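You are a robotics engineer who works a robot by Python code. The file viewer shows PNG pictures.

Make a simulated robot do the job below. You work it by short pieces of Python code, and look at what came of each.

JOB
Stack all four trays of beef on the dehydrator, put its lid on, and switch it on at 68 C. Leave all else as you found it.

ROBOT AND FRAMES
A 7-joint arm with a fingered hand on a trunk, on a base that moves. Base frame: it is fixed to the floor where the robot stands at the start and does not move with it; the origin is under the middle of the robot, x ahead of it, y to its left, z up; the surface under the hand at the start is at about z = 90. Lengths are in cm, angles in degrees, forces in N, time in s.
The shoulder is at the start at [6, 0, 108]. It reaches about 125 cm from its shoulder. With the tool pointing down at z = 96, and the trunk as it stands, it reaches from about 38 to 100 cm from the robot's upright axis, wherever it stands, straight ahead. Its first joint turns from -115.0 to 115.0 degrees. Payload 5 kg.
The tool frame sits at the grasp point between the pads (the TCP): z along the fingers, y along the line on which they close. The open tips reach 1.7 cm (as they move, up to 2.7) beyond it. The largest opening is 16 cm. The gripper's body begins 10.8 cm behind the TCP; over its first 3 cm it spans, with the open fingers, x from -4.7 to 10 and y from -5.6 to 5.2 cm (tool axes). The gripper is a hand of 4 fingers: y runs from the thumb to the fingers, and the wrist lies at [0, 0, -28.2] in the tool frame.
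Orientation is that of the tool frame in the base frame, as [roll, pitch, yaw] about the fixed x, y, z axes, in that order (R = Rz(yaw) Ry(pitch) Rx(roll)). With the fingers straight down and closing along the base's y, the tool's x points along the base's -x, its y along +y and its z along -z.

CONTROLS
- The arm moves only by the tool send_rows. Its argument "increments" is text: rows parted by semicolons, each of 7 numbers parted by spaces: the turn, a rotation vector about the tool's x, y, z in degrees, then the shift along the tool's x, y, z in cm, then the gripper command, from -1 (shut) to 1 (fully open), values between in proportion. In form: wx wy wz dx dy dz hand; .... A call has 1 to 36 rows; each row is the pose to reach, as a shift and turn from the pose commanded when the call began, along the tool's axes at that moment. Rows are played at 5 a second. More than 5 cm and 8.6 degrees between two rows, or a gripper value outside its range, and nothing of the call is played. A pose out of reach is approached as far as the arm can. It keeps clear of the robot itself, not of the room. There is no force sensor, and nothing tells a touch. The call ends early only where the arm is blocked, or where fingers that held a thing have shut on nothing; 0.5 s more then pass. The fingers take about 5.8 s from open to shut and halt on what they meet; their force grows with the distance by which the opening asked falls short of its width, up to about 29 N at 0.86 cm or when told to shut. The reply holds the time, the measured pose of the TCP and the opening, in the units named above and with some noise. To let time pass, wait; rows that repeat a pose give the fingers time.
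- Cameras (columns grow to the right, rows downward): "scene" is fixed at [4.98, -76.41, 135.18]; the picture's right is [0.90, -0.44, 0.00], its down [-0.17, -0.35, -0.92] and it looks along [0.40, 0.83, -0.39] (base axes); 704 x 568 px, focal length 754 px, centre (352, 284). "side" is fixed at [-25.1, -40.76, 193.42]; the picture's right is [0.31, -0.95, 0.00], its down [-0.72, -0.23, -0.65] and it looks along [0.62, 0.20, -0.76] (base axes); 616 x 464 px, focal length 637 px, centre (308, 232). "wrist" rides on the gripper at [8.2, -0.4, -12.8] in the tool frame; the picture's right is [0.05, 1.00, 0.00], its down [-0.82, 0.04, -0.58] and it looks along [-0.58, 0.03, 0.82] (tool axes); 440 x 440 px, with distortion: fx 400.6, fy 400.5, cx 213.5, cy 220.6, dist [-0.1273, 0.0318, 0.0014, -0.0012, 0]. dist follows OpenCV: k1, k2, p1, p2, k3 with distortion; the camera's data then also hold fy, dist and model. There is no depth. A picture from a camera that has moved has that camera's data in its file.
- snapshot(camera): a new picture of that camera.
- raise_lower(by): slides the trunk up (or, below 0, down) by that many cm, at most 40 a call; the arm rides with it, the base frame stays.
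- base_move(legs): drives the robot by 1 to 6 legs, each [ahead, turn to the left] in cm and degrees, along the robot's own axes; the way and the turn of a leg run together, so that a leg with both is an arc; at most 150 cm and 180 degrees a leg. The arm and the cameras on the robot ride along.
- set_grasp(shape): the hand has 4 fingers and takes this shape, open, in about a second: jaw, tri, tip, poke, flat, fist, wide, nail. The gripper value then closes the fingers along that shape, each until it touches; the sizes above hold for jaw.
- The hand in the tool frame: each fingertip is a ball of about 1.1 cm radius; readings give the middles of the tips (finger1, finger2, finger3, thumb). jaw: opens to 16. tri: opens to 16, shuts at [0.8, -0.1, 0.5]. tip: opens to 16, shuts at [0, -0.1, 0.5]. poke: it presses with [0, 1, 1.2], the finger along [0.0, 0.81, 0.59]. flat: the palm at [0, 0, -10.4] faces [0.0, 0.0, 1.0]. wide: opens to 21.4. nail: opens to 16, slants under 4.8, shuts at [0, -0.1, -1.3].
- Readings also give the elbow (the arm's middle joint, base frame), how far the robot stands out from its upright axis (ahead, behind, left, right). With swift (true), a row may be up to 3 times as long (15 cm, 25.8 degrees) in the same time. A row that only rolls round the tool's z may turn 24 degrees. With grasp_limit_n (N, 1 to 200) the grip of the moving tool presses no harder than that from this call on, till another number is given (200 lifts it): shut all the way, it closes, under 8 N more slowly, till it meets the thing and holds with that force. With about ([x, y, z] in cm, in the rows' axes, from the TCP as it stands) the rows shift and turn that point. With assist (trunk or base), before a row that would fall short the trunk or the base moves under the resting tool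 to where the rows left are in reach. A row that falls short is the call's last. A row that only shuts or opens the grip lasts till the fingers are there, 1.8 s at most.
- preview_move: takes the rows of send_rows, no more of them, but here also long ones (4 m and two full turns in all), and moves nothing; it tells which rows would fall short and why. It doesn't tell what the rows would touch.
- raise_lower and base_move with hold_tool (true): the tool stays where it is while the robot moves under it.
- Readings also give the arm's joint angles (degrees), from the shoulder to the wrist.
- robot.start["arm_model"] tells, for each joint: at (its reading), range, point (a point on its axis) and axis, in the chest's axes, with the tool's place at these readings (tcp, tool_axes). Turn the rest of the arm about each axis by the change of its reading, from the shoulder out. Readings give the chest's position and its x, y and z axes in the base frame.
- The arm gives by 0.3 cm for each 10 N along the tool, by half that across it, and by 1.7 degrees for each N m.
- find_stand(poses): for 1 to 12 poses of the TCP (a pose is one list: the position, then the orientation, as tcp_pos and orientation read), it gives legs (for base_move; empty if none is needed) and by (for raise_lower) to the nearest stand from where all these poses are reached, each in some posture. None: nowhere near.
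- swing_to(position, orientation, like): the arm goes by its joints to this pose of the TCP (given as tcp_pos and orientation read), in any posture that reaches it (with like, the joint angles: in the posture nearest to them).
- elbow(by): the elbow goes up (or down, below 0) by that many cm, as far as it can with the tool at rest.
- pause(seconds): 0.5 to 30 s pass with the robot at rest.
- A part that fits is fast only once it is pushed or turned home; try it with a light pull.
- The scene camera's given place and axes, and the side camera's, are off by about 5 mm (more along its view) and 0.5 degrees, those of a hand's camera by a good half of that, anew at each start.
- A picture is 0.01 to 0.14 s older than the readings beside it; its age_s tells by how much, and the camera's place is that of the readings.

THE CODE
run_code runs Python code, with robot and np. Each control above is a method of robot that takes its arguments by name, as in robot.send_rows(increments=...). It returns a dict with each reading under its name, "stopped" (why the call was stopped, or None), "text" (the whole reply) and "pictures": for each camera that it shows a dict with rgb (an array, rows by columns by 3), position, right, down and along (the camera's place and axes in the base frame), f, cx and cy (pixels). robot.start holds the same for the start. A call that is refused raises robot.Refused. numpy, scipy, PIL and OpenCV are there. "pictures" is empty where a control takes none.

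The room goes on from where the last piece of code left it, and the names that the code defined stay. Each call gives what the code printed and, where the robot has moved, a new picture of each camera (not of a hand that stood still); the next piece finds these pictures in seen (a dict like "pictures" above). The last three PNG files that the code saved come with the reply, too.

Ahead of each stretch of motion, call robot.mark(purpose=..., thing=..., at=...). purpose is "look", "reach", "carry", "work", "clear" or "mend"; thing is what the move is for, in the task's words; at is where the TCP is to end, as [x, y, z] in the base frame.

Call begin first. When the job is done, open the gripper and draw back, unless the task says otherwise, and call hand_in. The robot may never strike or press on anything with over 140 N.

Request:
begin()

```text
The code runs in /workdir/runs/start0.
time_s: 0.0
tcp_pos: [72.17, -14.3, 106.8]
orientation: [-180.0, -0.1, -180.0]
grip_width: 16.0
shape: jaw
fingertips: [[3.0, 9.03, 0.72], [-0.05, 8.91, 0.73], [-2.95, 8.96, 0.68], [-0.02, -9.24, 0.36]]
joint angles: [30.7, 26.3, 25.3, 92.1, -12.0, 64.4, -92.5]
elbow: [28.91, -11.54, 150.94]
trunk travel left (down, up): [-43.5, 55.5]
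robot x, y, heading: [0.25, 0.42, -0.0]
stands out: [77.3, 31.0, 35.0, 35.0]
chest position: [0.05, -0.04, 108.07]
chest axes: [[1.0, 0.0, -0.0001], [0.0, 1.0, 0.0], [0.0001, 0.0, 1.0]]
at 0 s; pictures: scene, wrist, side
```

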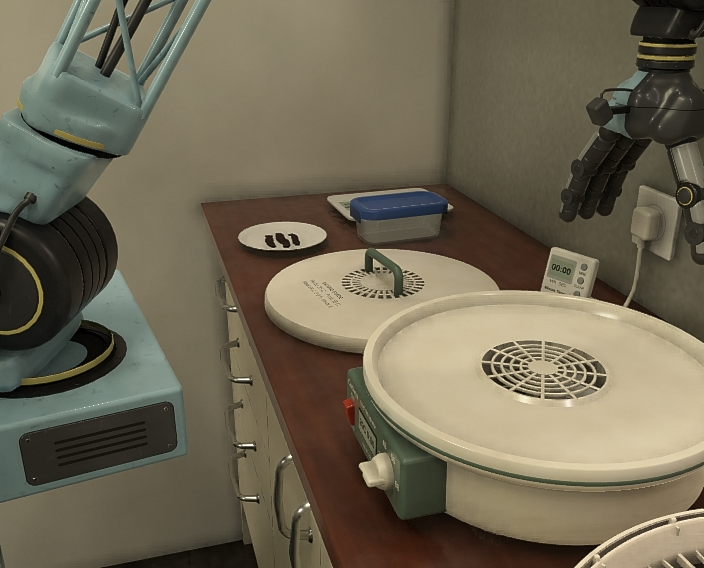

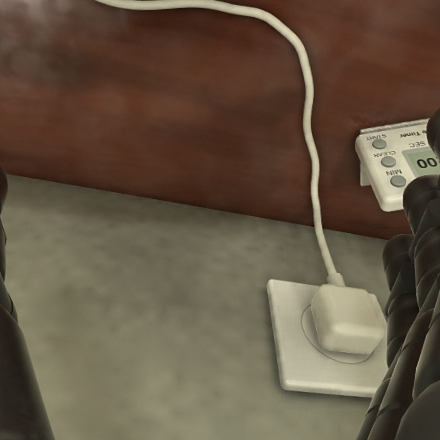

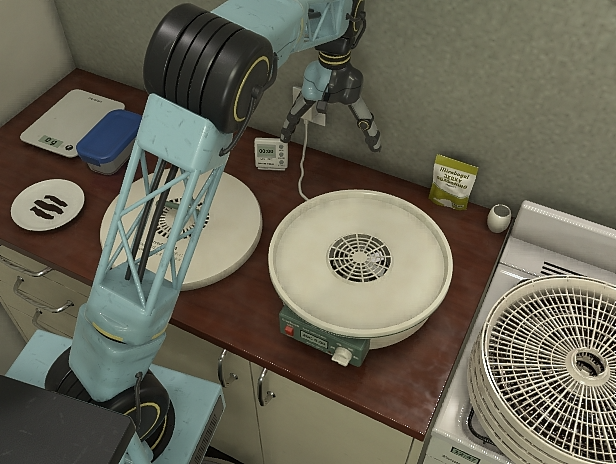

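```python
from PIL import Image
import cv2
print(robot.start.keys())
print(robot.start['arm_model'])
P=robot.start['pictures']
for k,v in P.items():
    print(k,{a:b for a,b in v.items() if a!='rgb'})
def save(img,name,box=None,s=3):
    im=Image.fromarray(np.asarray(img).astype(np.uint8))
    if box: im=im.crop(box)
    im=im.resize((int(im.width*s),int(im.height*s)),Image.LANCZOS)
    im.save(name)
save(P['side']['rgb'],'a.png',None,2.5)
save(P['scene']['rgb'],'b.png',None,2.2)
save(P['side']['rgb'],'c.png',(420,220,616,464),5)
```

```text
dict_keys(['stopped', 'text', 'time_s', 'tcp_pos', 'orientation', 'grip_width', 'shape', 'fingertips', 'joint angles', 'elbow', 'trunk travel left (down, up)', 'robot x, y, heading', 'stands out', 'chest position', 'chest axes', 'pictures', 'arm_model'])
{'at': [30.72, 26.27, 25.27, 92.05, -12.04, 64.37, -92.52], 'range': [[-112.0, 112.0], [-18.0, 155.0], [-147.0, 147.0], [2.0, 147.0], [-164.0, 164.0], [-115.0, 115.0], [-172.0, 172.0]], 'point': [[5.99, 0.0, -9.99], [5.99, 0.0, 0.01], [11.69, -3.38, 13.44], [28.94, -11.49, 43.04], [44.01, -13.05, 40.48], [72.24, -14.28, 26.94], [72.24, -14.27, 19.94]], 'axis': [[0.0001, 0.0, -1.0], [0.5108, 0.8597, 0.0], [0.3805, -0.2261, 0.8967], [0.1329, 0.973, 0.189], [0.901, -0.0391, -0.4321], [0.0438, 0.999, 0.0008], [0.0006, 0.0008, -1.0]], 'slides': [False, False, False, False, False, False, False], 'tcp': [72.25, -14.26, -1.23], 'tool_axes': [[-1.0, -0.0001, -0.0006], [-0.0001, 1.0, 0.0008], [0.0006, 0.0008, -1.0]]}
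scene {'position': array([  4.98, -76.41, 135.18]), 'right': array([ 0.8994, -0.437 ,  0.    ]), 'down': array([-0.1722, -0.3543, -0.9191]), 'along': array([ 0.4017,  0.8267, -0.3939]), 'f': 754.5, 'cx': 352.0, 'cy': 284.0, 'age_s': 0.035}
wrist {'position': array([ 64.15, -14.58, 119.58]), 'right': array([-5.220e-02,  9.987e-01,  1.000e-04]), 'down': array([0.815 , 0.0425, 0.5779]), 'along': array([ 0.5772,  0.0303, -0.816 ]), 'f': 400.6, 'cx': 213.5, 'cy': 220.6, 'fy': 400.5, 'dist': array([-0.1273,  0.0318,  0.0014, -0.0012,  0.    ]), 'model': 'radial', 'age_s': 0.02}
side {'position': array([-25.1 , -40.76, 193.42]), 'right': array([ 0.3073, -0.9516,  0.    ]), 'down': array([-0.7211, -0.2328, -0.6526]), 'along': array([ 0.621 ,  0.2005, -0.7577]), 'f': 637.4, 'cx': 308.0, 'cy': 232.0, 'age_s': 0.055}
at 0 s; pictures: a.png, b.png, c.png
```

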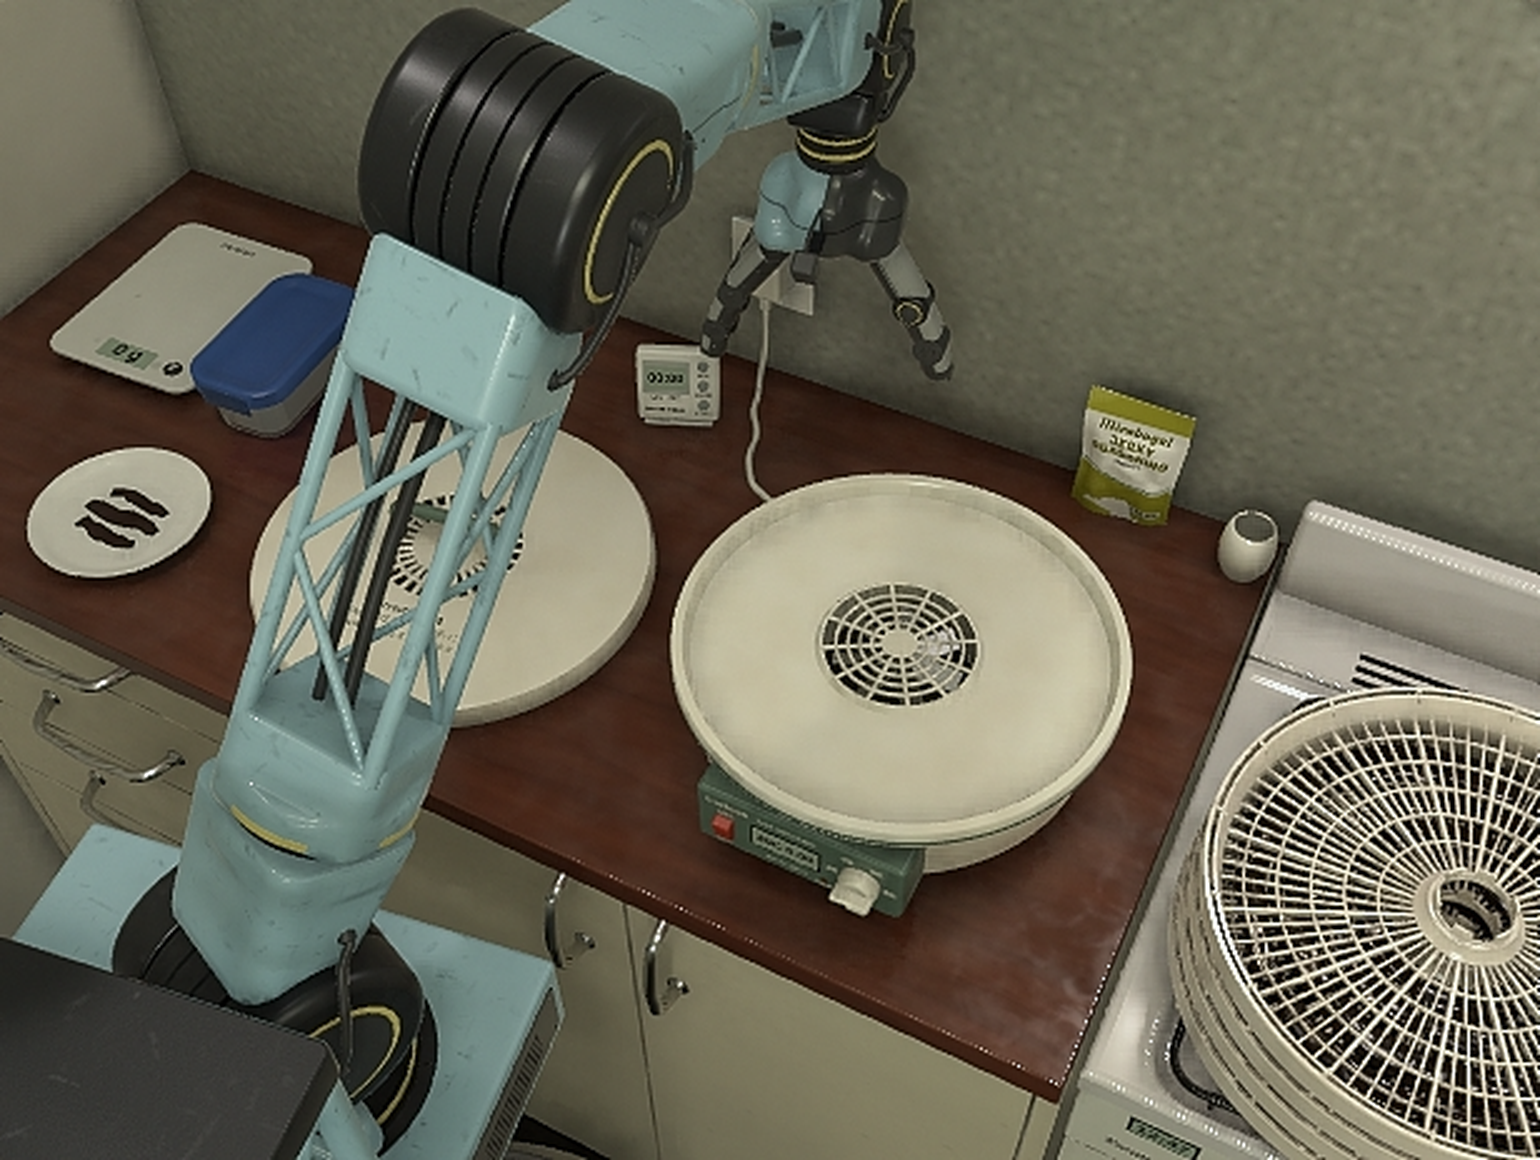

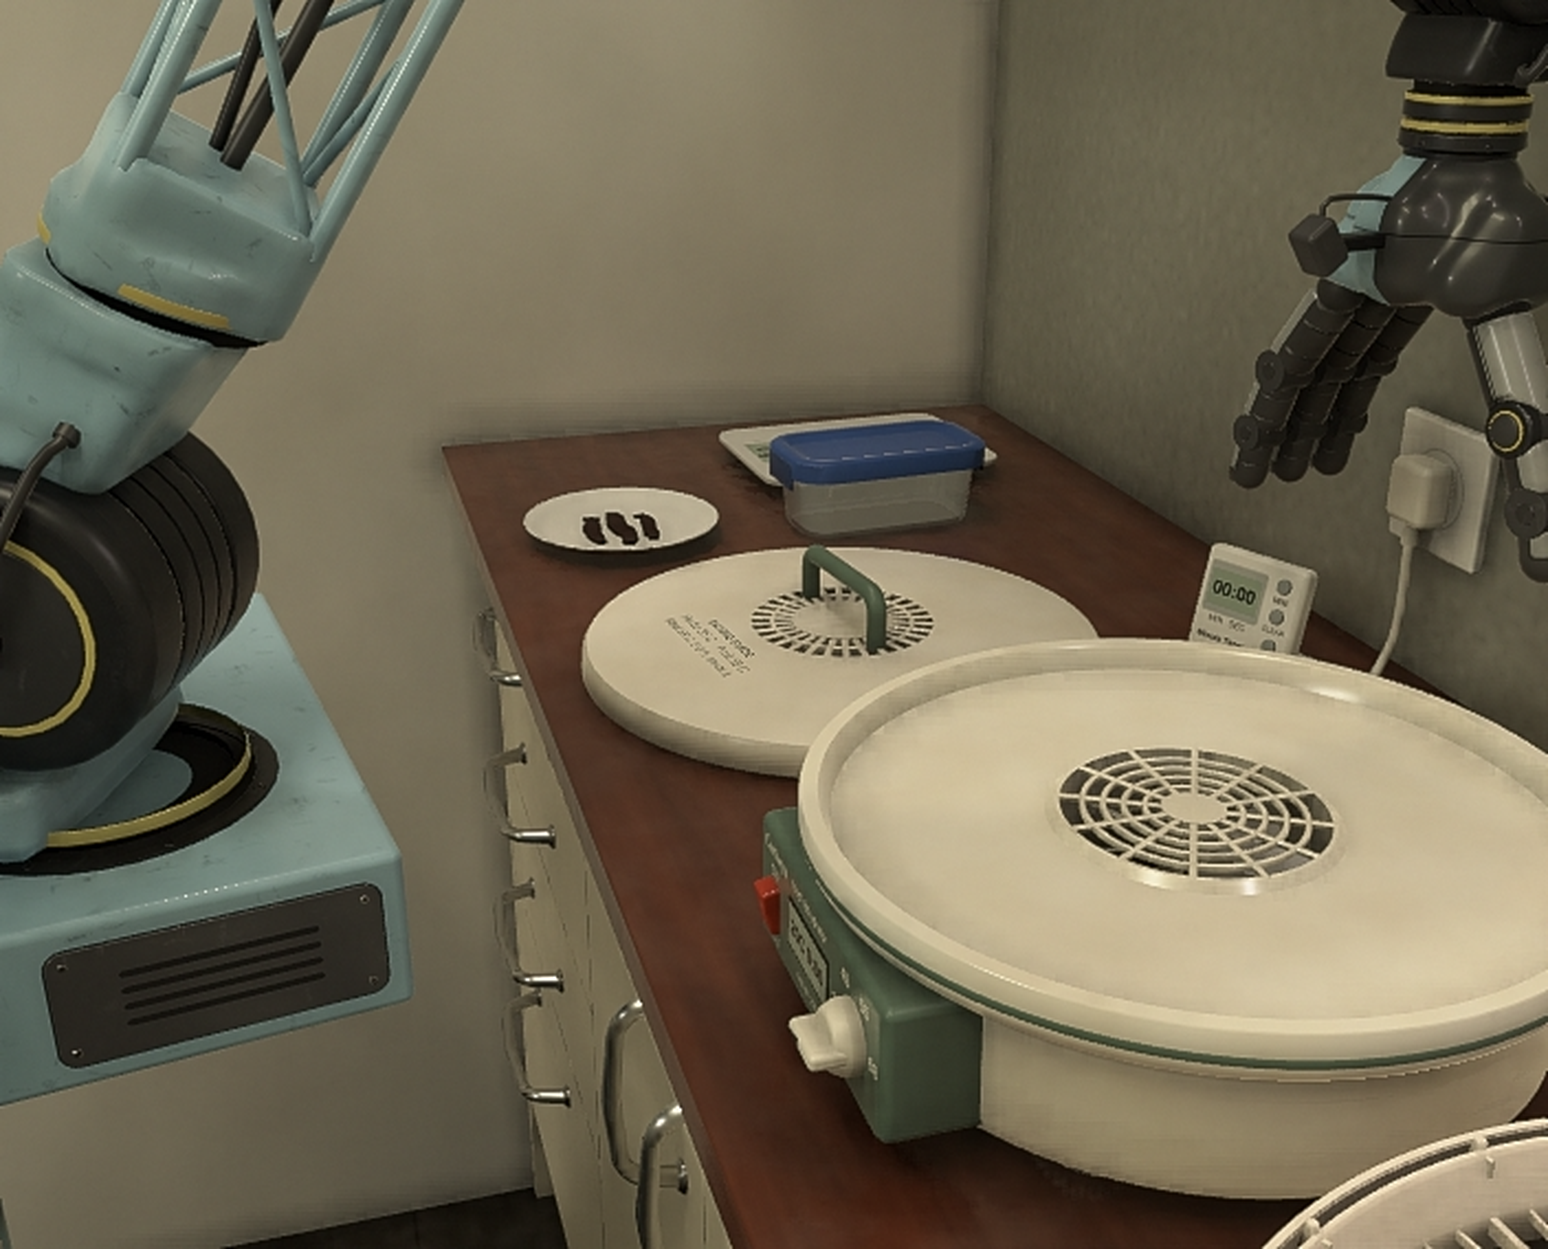

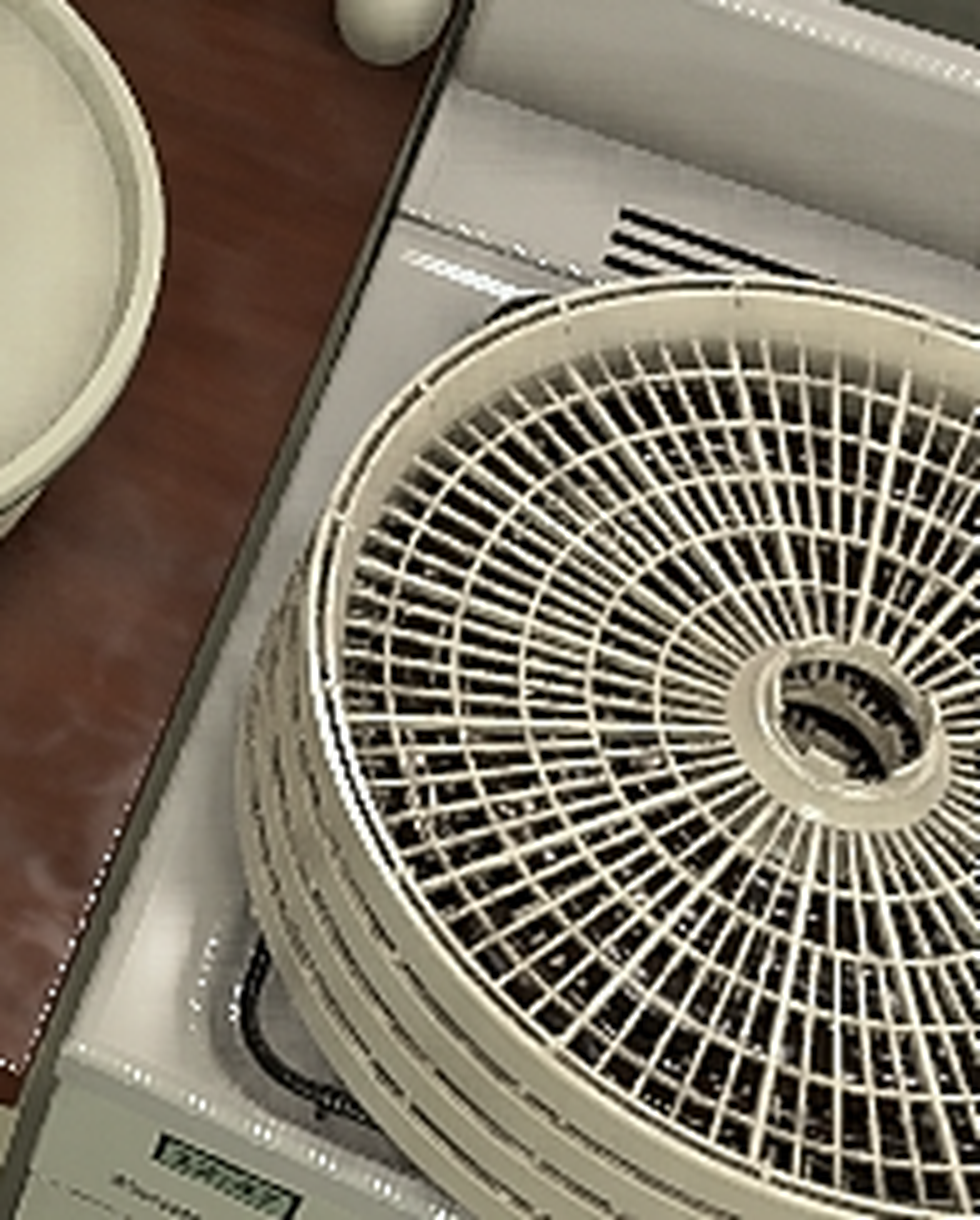

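```python
def ray(c,u,v):
    if 'dist' in c:
        K=np.array([[c['f'],0,c['cx']],[0,c.get('fy',c['f']),c['cy']],[0,0,1]])
        x,y=cv2.undistortPoints(np.array([[[u,v]]],float),K,np.array(c['dist']))[0,0]
    else:
        x=(u-c['cx'])/c['f'];y=(v-c['cy'])/c['f']
    d=np.array(c['along'])+x*np.array(c['right'])+y*np.array(c['down'])
    return np.array(c['position'],float),d/np.linalg.norm(d)
def onz(c,u,v,z):
    o,d=ray(c,u,v);return o+d*(z-o[2])/d[2]
def proj(c,p):
    p=np.atleast_2d(np.array(p,float))-np.array(c['position'])
    z=p@np.array(c['along']);x=p@np.array(c['right'])/z;y=p@np.array(c['down'])/z
    if 'dist' in c:
        k1,k2,p1,p2,k3=c['dist'];r=x*x+y*y;f=1+k1*r+k2*r*r+k3*r**3
        x,y=x*f+2*p1*x*y+p2*(r+2*x*x),y*f+p1*(r+2*y*y)+2*p2*x*y
    return np.stack([c['cx']+c['f']*x,c['cy']+c.get('fy',c['f'])*y],-1).squeeze()
def tri(*obs):
    A=np.zeros((3,3));b=np.zeros(3);R=[]
    for c,u,v in obs:
        o,d=ray(c,u,v);M=np.eye(3)-np.outer(d,d);A+=M;b+=M@o;R.append((o,M))
    p=np.linalg.solve(A,b)
    return p,[round(float(np.linalg.norm(M@(p-o))),2) for o,M in R]
np.set_printoptions(precision=2,suppress=True)
sc,sd=P['scene'],P['side']
print('grille',tri((sc,1192/2.2,806/2.2),(sd,899/2.5,642/2.5)))
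print('switch',tri((sc,766/2.2,900/2.2),(sd,722/2.5,827/2.5)))
print('knob',tri((sc,800/2.2,1043/2.2),(sd,848/2.5,903/2.5)))
print('counter back corner',tri((sc,985/2.2,405/2.2),(sd,191/2.5,170/2.5)))
for u,v in [(1058,1098),(430,800),(0,603),(1290,540),(191,170)]:
    print(onz(sd,u/2.5,v/2.5,90))
snaps=[robot.snapshot(camera='side')['pictures']['side'] for i in range(8)]
avg=np.mean([s['rgb'].astype(float) for s in snaps],0)
snaps=[robot.snapshot(camera='scene')['pictures']['scene'] for i in range(8)]
avs=np.mean([s['rgb'].astype(float) for s in snaps],0)
save(avg,'a.png',(455,340,616,464),9)
save(avs,'b.png',(330,350,460,530),8)
save(avs,'c.png',(560,490,704,568),9)
```

```text
grille (array([ 49.33, -27.  ,  99.15]), [0.04, 0.04])
switch (array([ 32.74, -18.42,  94.05]), [0.01, 0.01])
knob (array([ 29.24, -28.9 ,  94.55]), [0.07, 0.07])
counter back corner (array([100.51,  68.77,  86.86]), [0.04, 0.04])
[ 22.05 -45.79  90.  ]
[30.51  4.55 90.  ]
[37.2  47.81 90.  ]
[ 78.05 -55.3   90.  ]
[96.75 65.53 90.  ]
at 0 s; pictures: a.png, b.png, c.png
```

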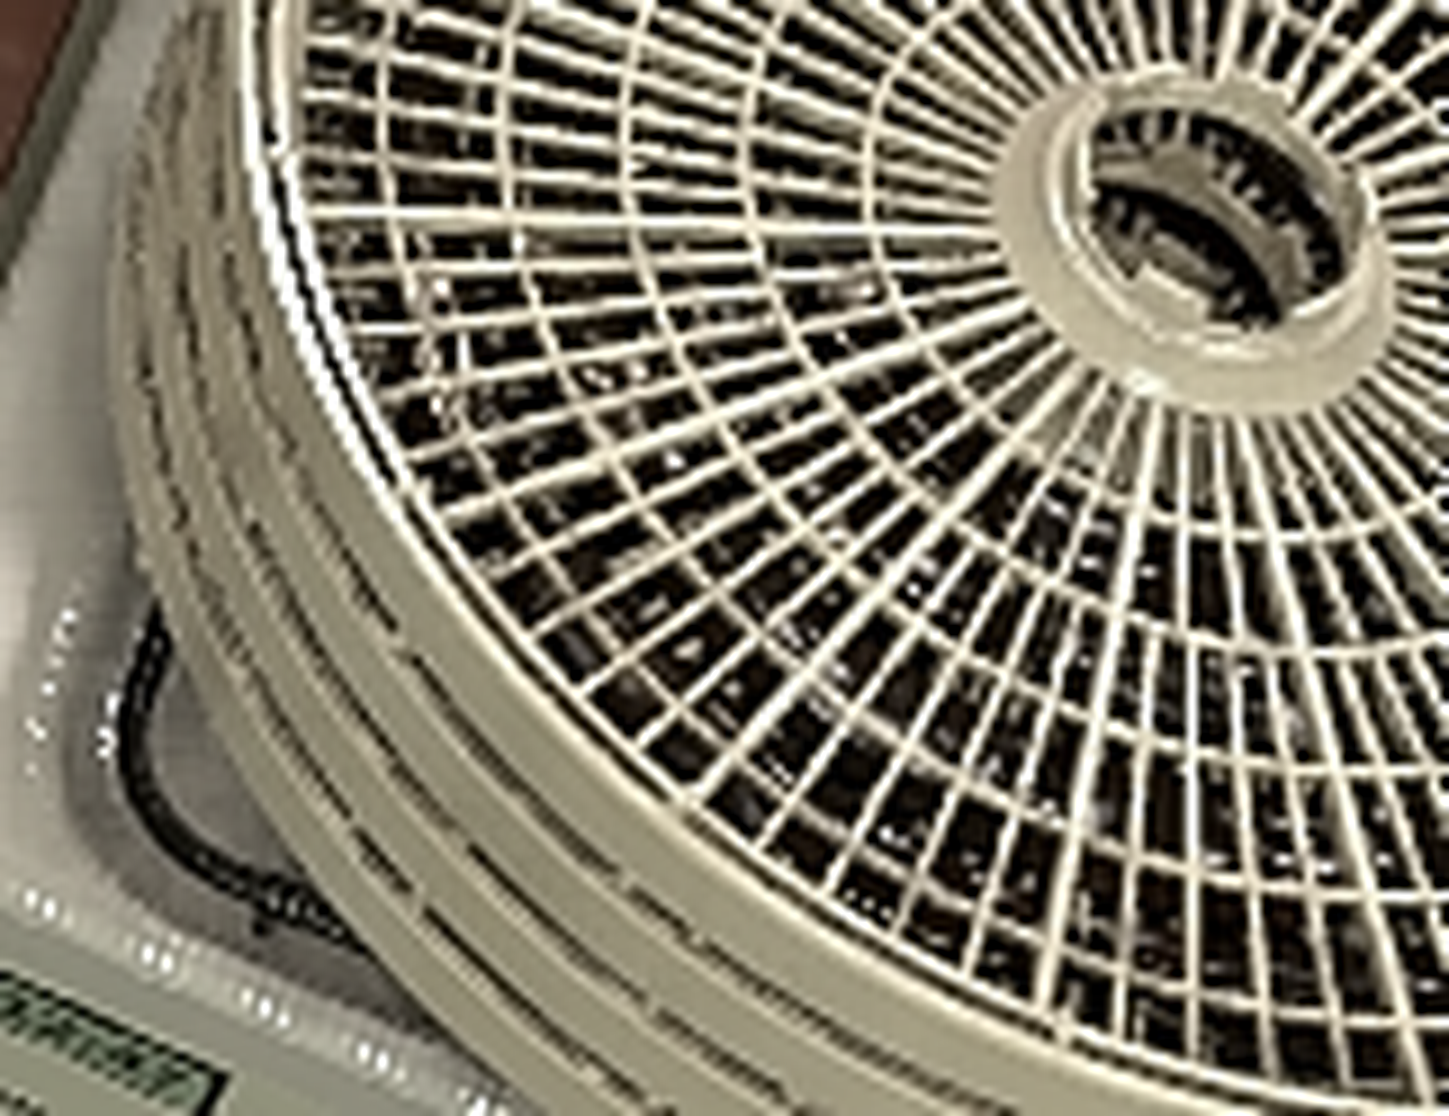

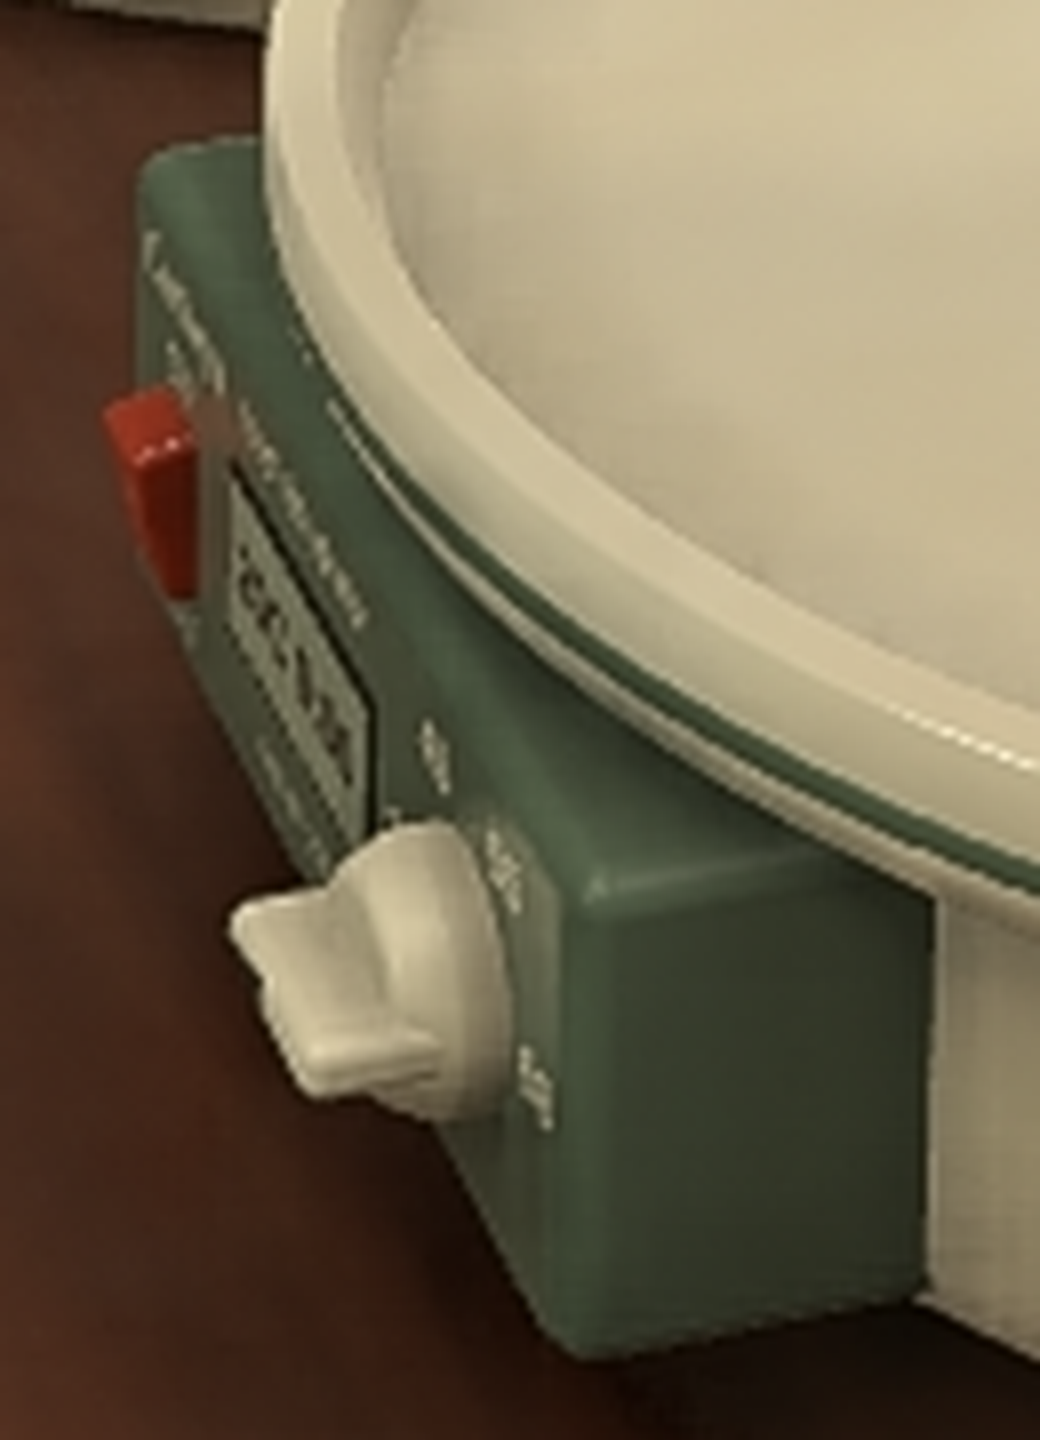

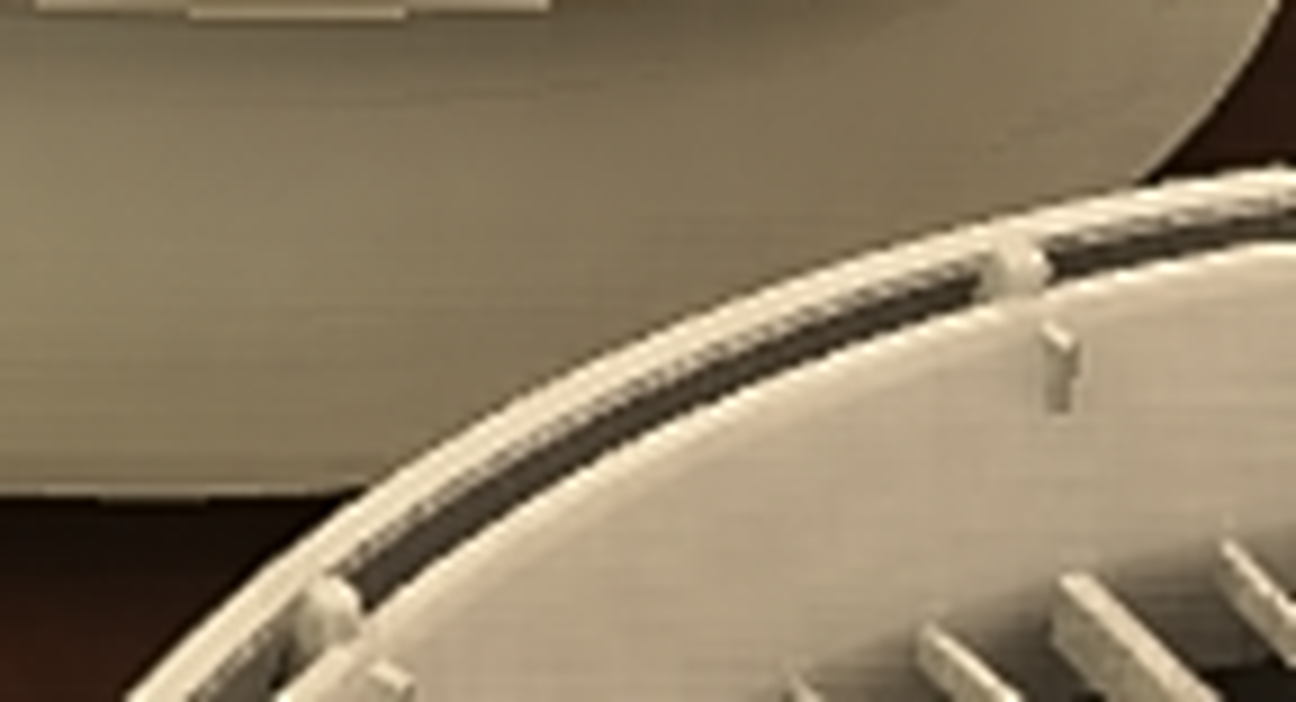

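```python
from scipy.optimize import least_squares
def fitcirc(obs,x0,fixz=None,fixr=None):
    def res(x):
        r=[]
        z=x[2] if fixz is None else fixz
        R=x[3] if fixr is None else fixr
        for c,u,v in obs:
            p=onz(c,u,v,z);r.append(np.hypot(p[0]-x[0],p[1]-x[1])-R)
        return r
    s=least_squares(res,x0);return s.x,np.array(s.fun)
def grid(img,name,box,s,step=10):
    im=Image.fromarray(np.clip(np.asarray(img),0,255).astype(np.uint8)).crop(box)
    im=np.array(im.resize((int(im.width*s),int(im.height*s)),Image.BICUBIC))
    Image.fromarray(im).save(name)
def overlay(c,img,curves,name,box=None,s=3):
    h,w=img.shape[:2]
    if box is None: box=(0,0,w,h)
    im=Image.fromarray(np.clip(np.asarray(img),0,255).astype(np.uint8)).crop(box)
    im=np.array(im.resize((int(im.width*s),int(im.height*s)),Image.BICUBIC))
    cols=[(255,0,0),(0,255,0),(0,100,255),(255,0,255),(0,255,255),(255,255,0)]
    for i,pts in enumerate(curves):
        uv=np.atleast_2d(proj(c,pts))
        for u,v in uv:
            if abs(u)<5000 and abs(v)<5000: cv2.circle(im,(int(round((u+.5-box[0])*s)),int(round((v+.5-box[1])*s))),2 if len(uv)>10 else 4,cols[i%6],-1)
    Image.fromarray(im).save(name)
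def circ(x,y,z,r,n=120):
    a=np.linspace(0,2*np.pi,n,endpoint=False);return np.c_[x+r*np.cos(a),y+r*np.sin(a),np.full(n,z)]
# tray groove
o=[(sd,420+u/5-.5,220+v/5-.5) for u,v in [(930,317),(740,287),(566,302),(424,388),(337,519),(327,687),(397,872),(555,1043),(767,1167),(900,1207)]]
o+=[(sc,560+u/9-.5,490+v/9-.5) for u,v in [(328,605),(1015,265),(650,395),(1250,220),(220,680)]]
print(fitcirc(o,[40,-70,104,17]))
print(tri((sc,560+328/9-.5,490+605/9-.5),(sd,420+327/5-.5,220+687/5-.5)))
print(tri((sc,560+1015/9-.5,490+262/9-.5),(sd,420+337/5-.5,220+519/5-.5)))
save(avg,'a.png',(255,175,465,385),6)
save(avs,'b.png',(340,270,704,568),4)
save(avs,'c.png',(250,230,520,370),5)
```

```text
(array([ 37.09, -67.85, 103.18,  16.59]), array([ 0.13, -0.14,  0.1 , -0.11,  0.01,  0.02,  0.1 , -0.05, -0.05,
       -0.01, -0.01, -0.02, -0.01, -0.05,  0.11]))
(array([ 32.56, -51.91, 103.24]), [0.11, 0.11])
(array([ 39.14, -51.42, 103.16]), [0.17, 0.17])
at 0 s; pictures: a.png, b.png, c.png
```

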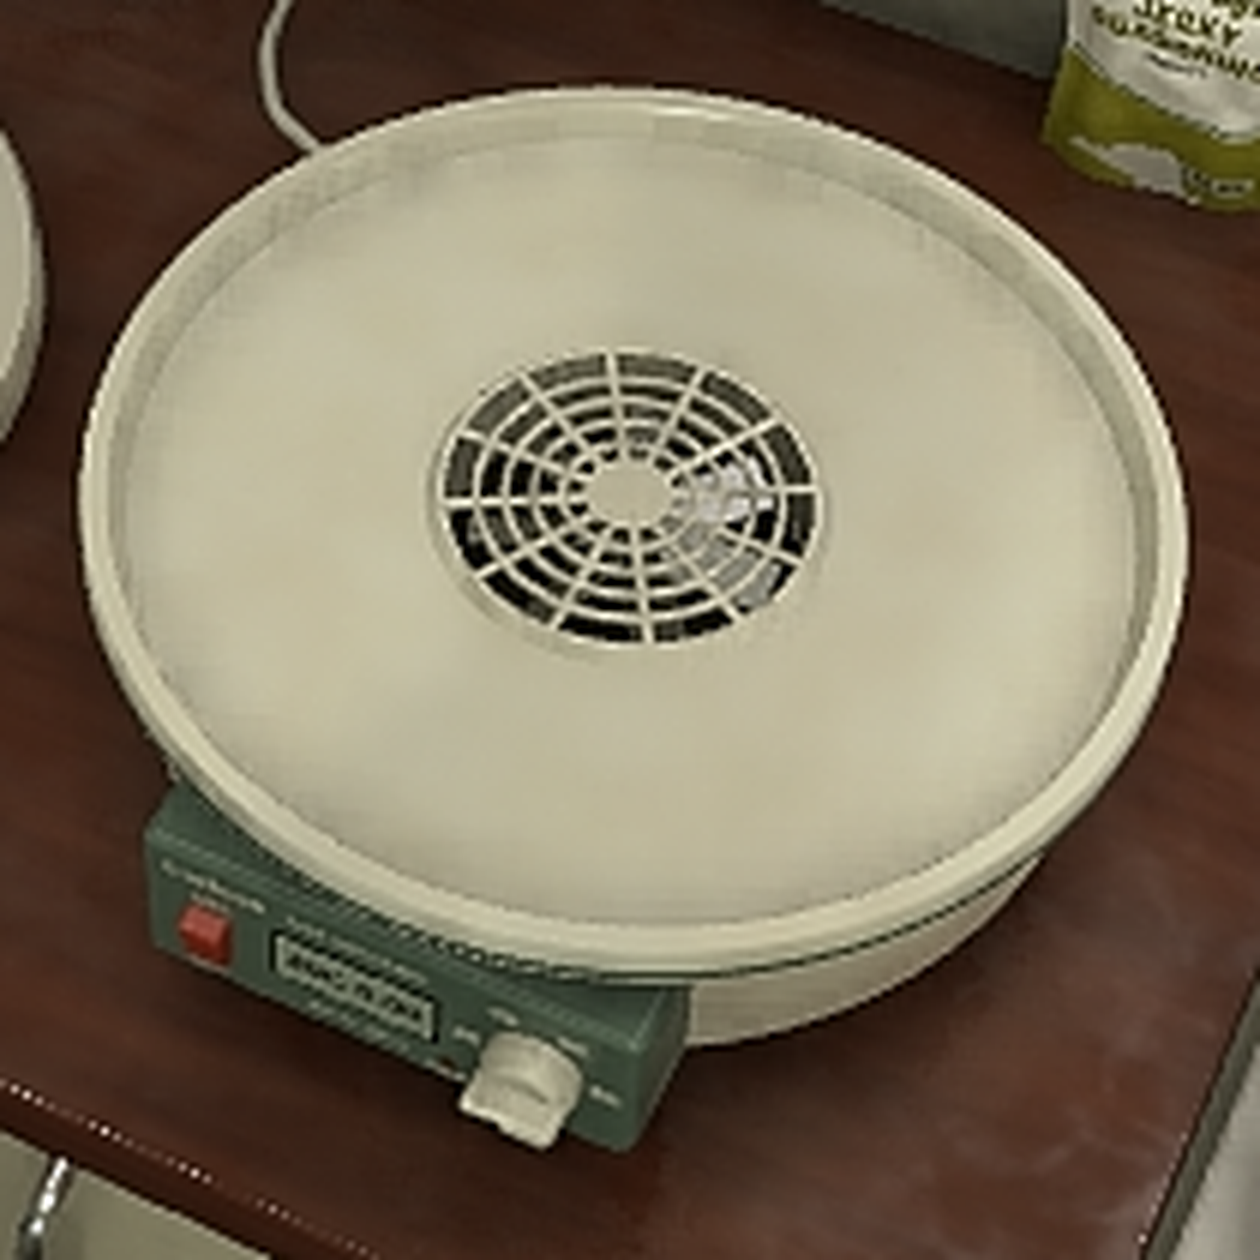

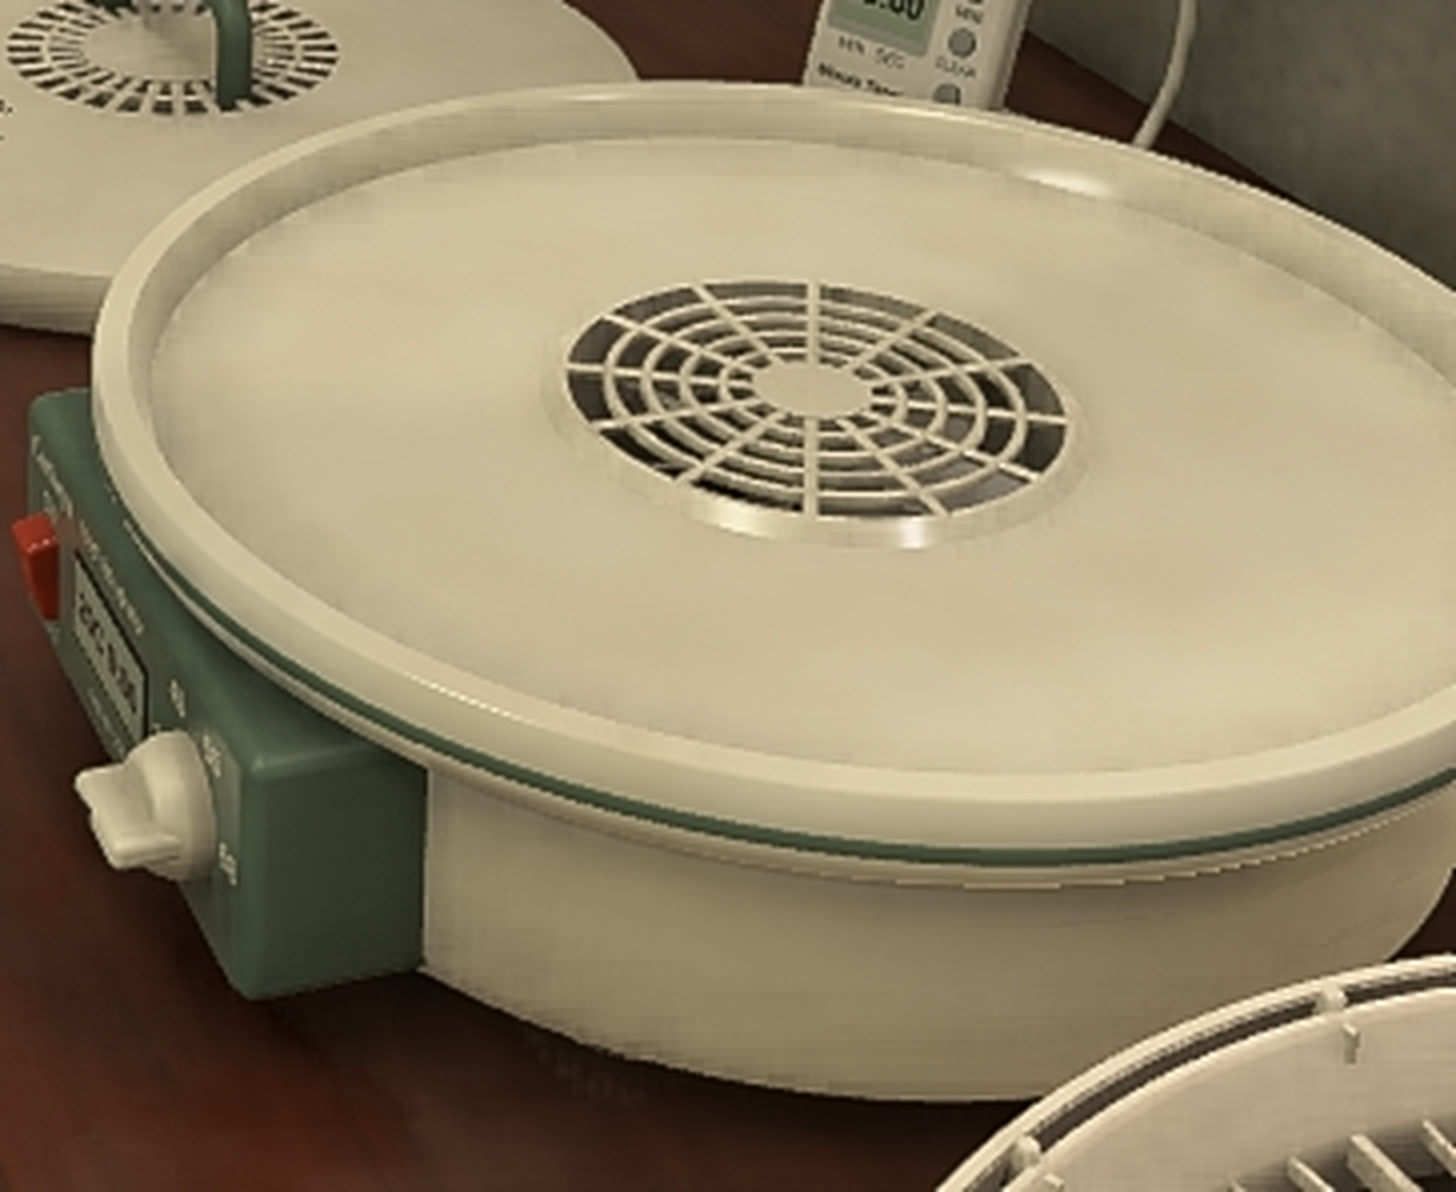

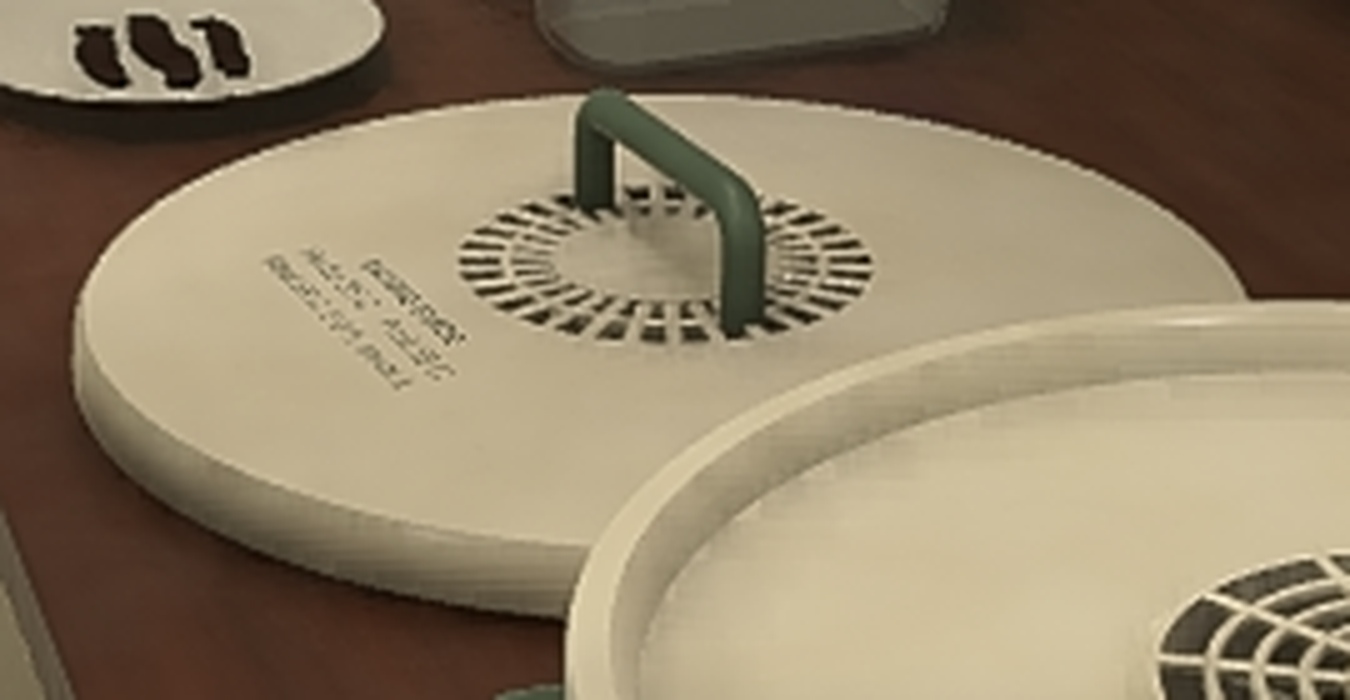

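```python
A=lambda u,v:(sd,255+u/6-.5,175+v/6-.5)
B=lambda u,v:(sc,340+u/4-.5,270+v/4-.5)
C=lambda u,v:(sc,250+u/5-.5,230+v/5-.5)
o=[A(*p) for p in [(620,86),(310,155),(900,143),(1100,290),(1188,530),(130,318),(80,490),(640,950),(300,865),(1000,852)]]
o+=[B(*p) for p in [(680,80),(400,112),(200,200),(100,330),(1000,110),(1300,205),(1440,288),(900,798),(600,757),(1300,775),(300,622)]]
xb,r=fitcirc(o,[49,-27,100,17]);print('base rim outer',xb,r)
o=[A(*p) for p in [(620,135),(380,178),(160,370),(1135,520),(1000,265)]]
o+=[B(*p) for p in [(700,137),(400,172),(152,390),(1100,198),(1400,345)]]
print('base floor',fitcirc(o,[49,-27,99,16]))
D=lambda u,v:(sd,u/2.5-.5,v/2.5-.5)
o=[C(*p) for p in [(660,93),(350,122),(150,215),(80,320),(250,465),(560,543),(1000,135),(1200,237)]]+[D(*p) for p in [(560,431),(620,470),(651,540),(600,647),(470,706),(252,580),(300,484)]]
print('lid',fitcirc(o,[52,10,93,17]))
print('lid centre',tri(C(665,260),D(452,545)))
E=lambda u,v:(sd,455+u/9-.5,340+v/9-.5)
for L in [[(250,340),(370,620),(580,860),(850,1040),(1000,1110)],[(195,370),(380,760),(560,925),(780,1095)],[(155,410),(370,860),(520,1000),(640,1105)],[(140,570),(260,820),(400,990),(520,1105)]]:
    zs=[]
    for p in L:
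        s=least_squares(lambda z:np.hypot(*(onz(*E(*p),z[0])[:2]-[37.09,-67.85]))-16.8,[100]);zs.append(s.x[0])
    print(np.array(zs))
o=[E(*p) for p in [(995,200),(1030,320),(1150,400),(1260,413),(1370,350),(1395,280)]]
for z in [100,100.5,101,101.5,102]:print(z,fitcirc(o,[37,-68,z,3],fixz=z)[0])
o=[E(*p) for p in [(1080,160),(1130,275),(1260,332),(1345,285),(1365,230),(1290,125),(1170,80)]]
for z in [101,102,103]:print(z,fitcirc(o,[37,-68,z,3],fixz=z)[0])
save(avg,'a.png',(130,170,230,260),10)
save(avg,'b.png',(470,265,616,410),9)
```

```text
base rim outer [ 49.58 -26.93  99.69  17.29] [-0.13 -0.09  0.19  0.26 -0.01  0.    0.05  0.04  0.52 -0.11 -0.12 -0.17
 -0.2   0.05  0.11  0.12 -0.07 -0.27  0.14 -0.23 -0.07]
base floor (array([ 49.65, -26.95,  98.4 ,  16.04]), array([-0.03, -0.03, -0.03, -0.16,  0.24, -0.06,  0.05,  0.05,  0.01,
       -0.05]))
lid (array([53.74, 13.49, 90.88, 16.87]), array([-0.39,  0.08, -0.1 ,  0.38, -0.34, -0.19,  0.04, -0.02,  0.02,
        0.05,  0.14,  0.12, -0.03,  0.17,  0.04]))
lid centre (array([53.64, 13.45, 91.83]), [0.01, 0.01])
[100.09  99.61  99.66  99.97 100.  ]
[96.55 96.66 97.42 97.06]
[93.39 93.81 94.29 93.98]
[90.25 90.87 91.21 91.15]
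100 [ 37.85 -68.34 479.49   3.51]
100.5 [ 37.52 -68.2  227.39   3.49]
101 [ 37.18 -68.05 101.     3.47]
101.5 [ 36.84 -67.9  101.55   3.45]
102 [ 36.5  -67.75 102.     3.43]
101 [ 38.13 -68.56 101.     2.48]
102 [ 37.45 -68.25 102.96   2.45]
103 [ 36.76 -67.95 103.     2.43]
at 0 s; pictures: a.png, b.png
```

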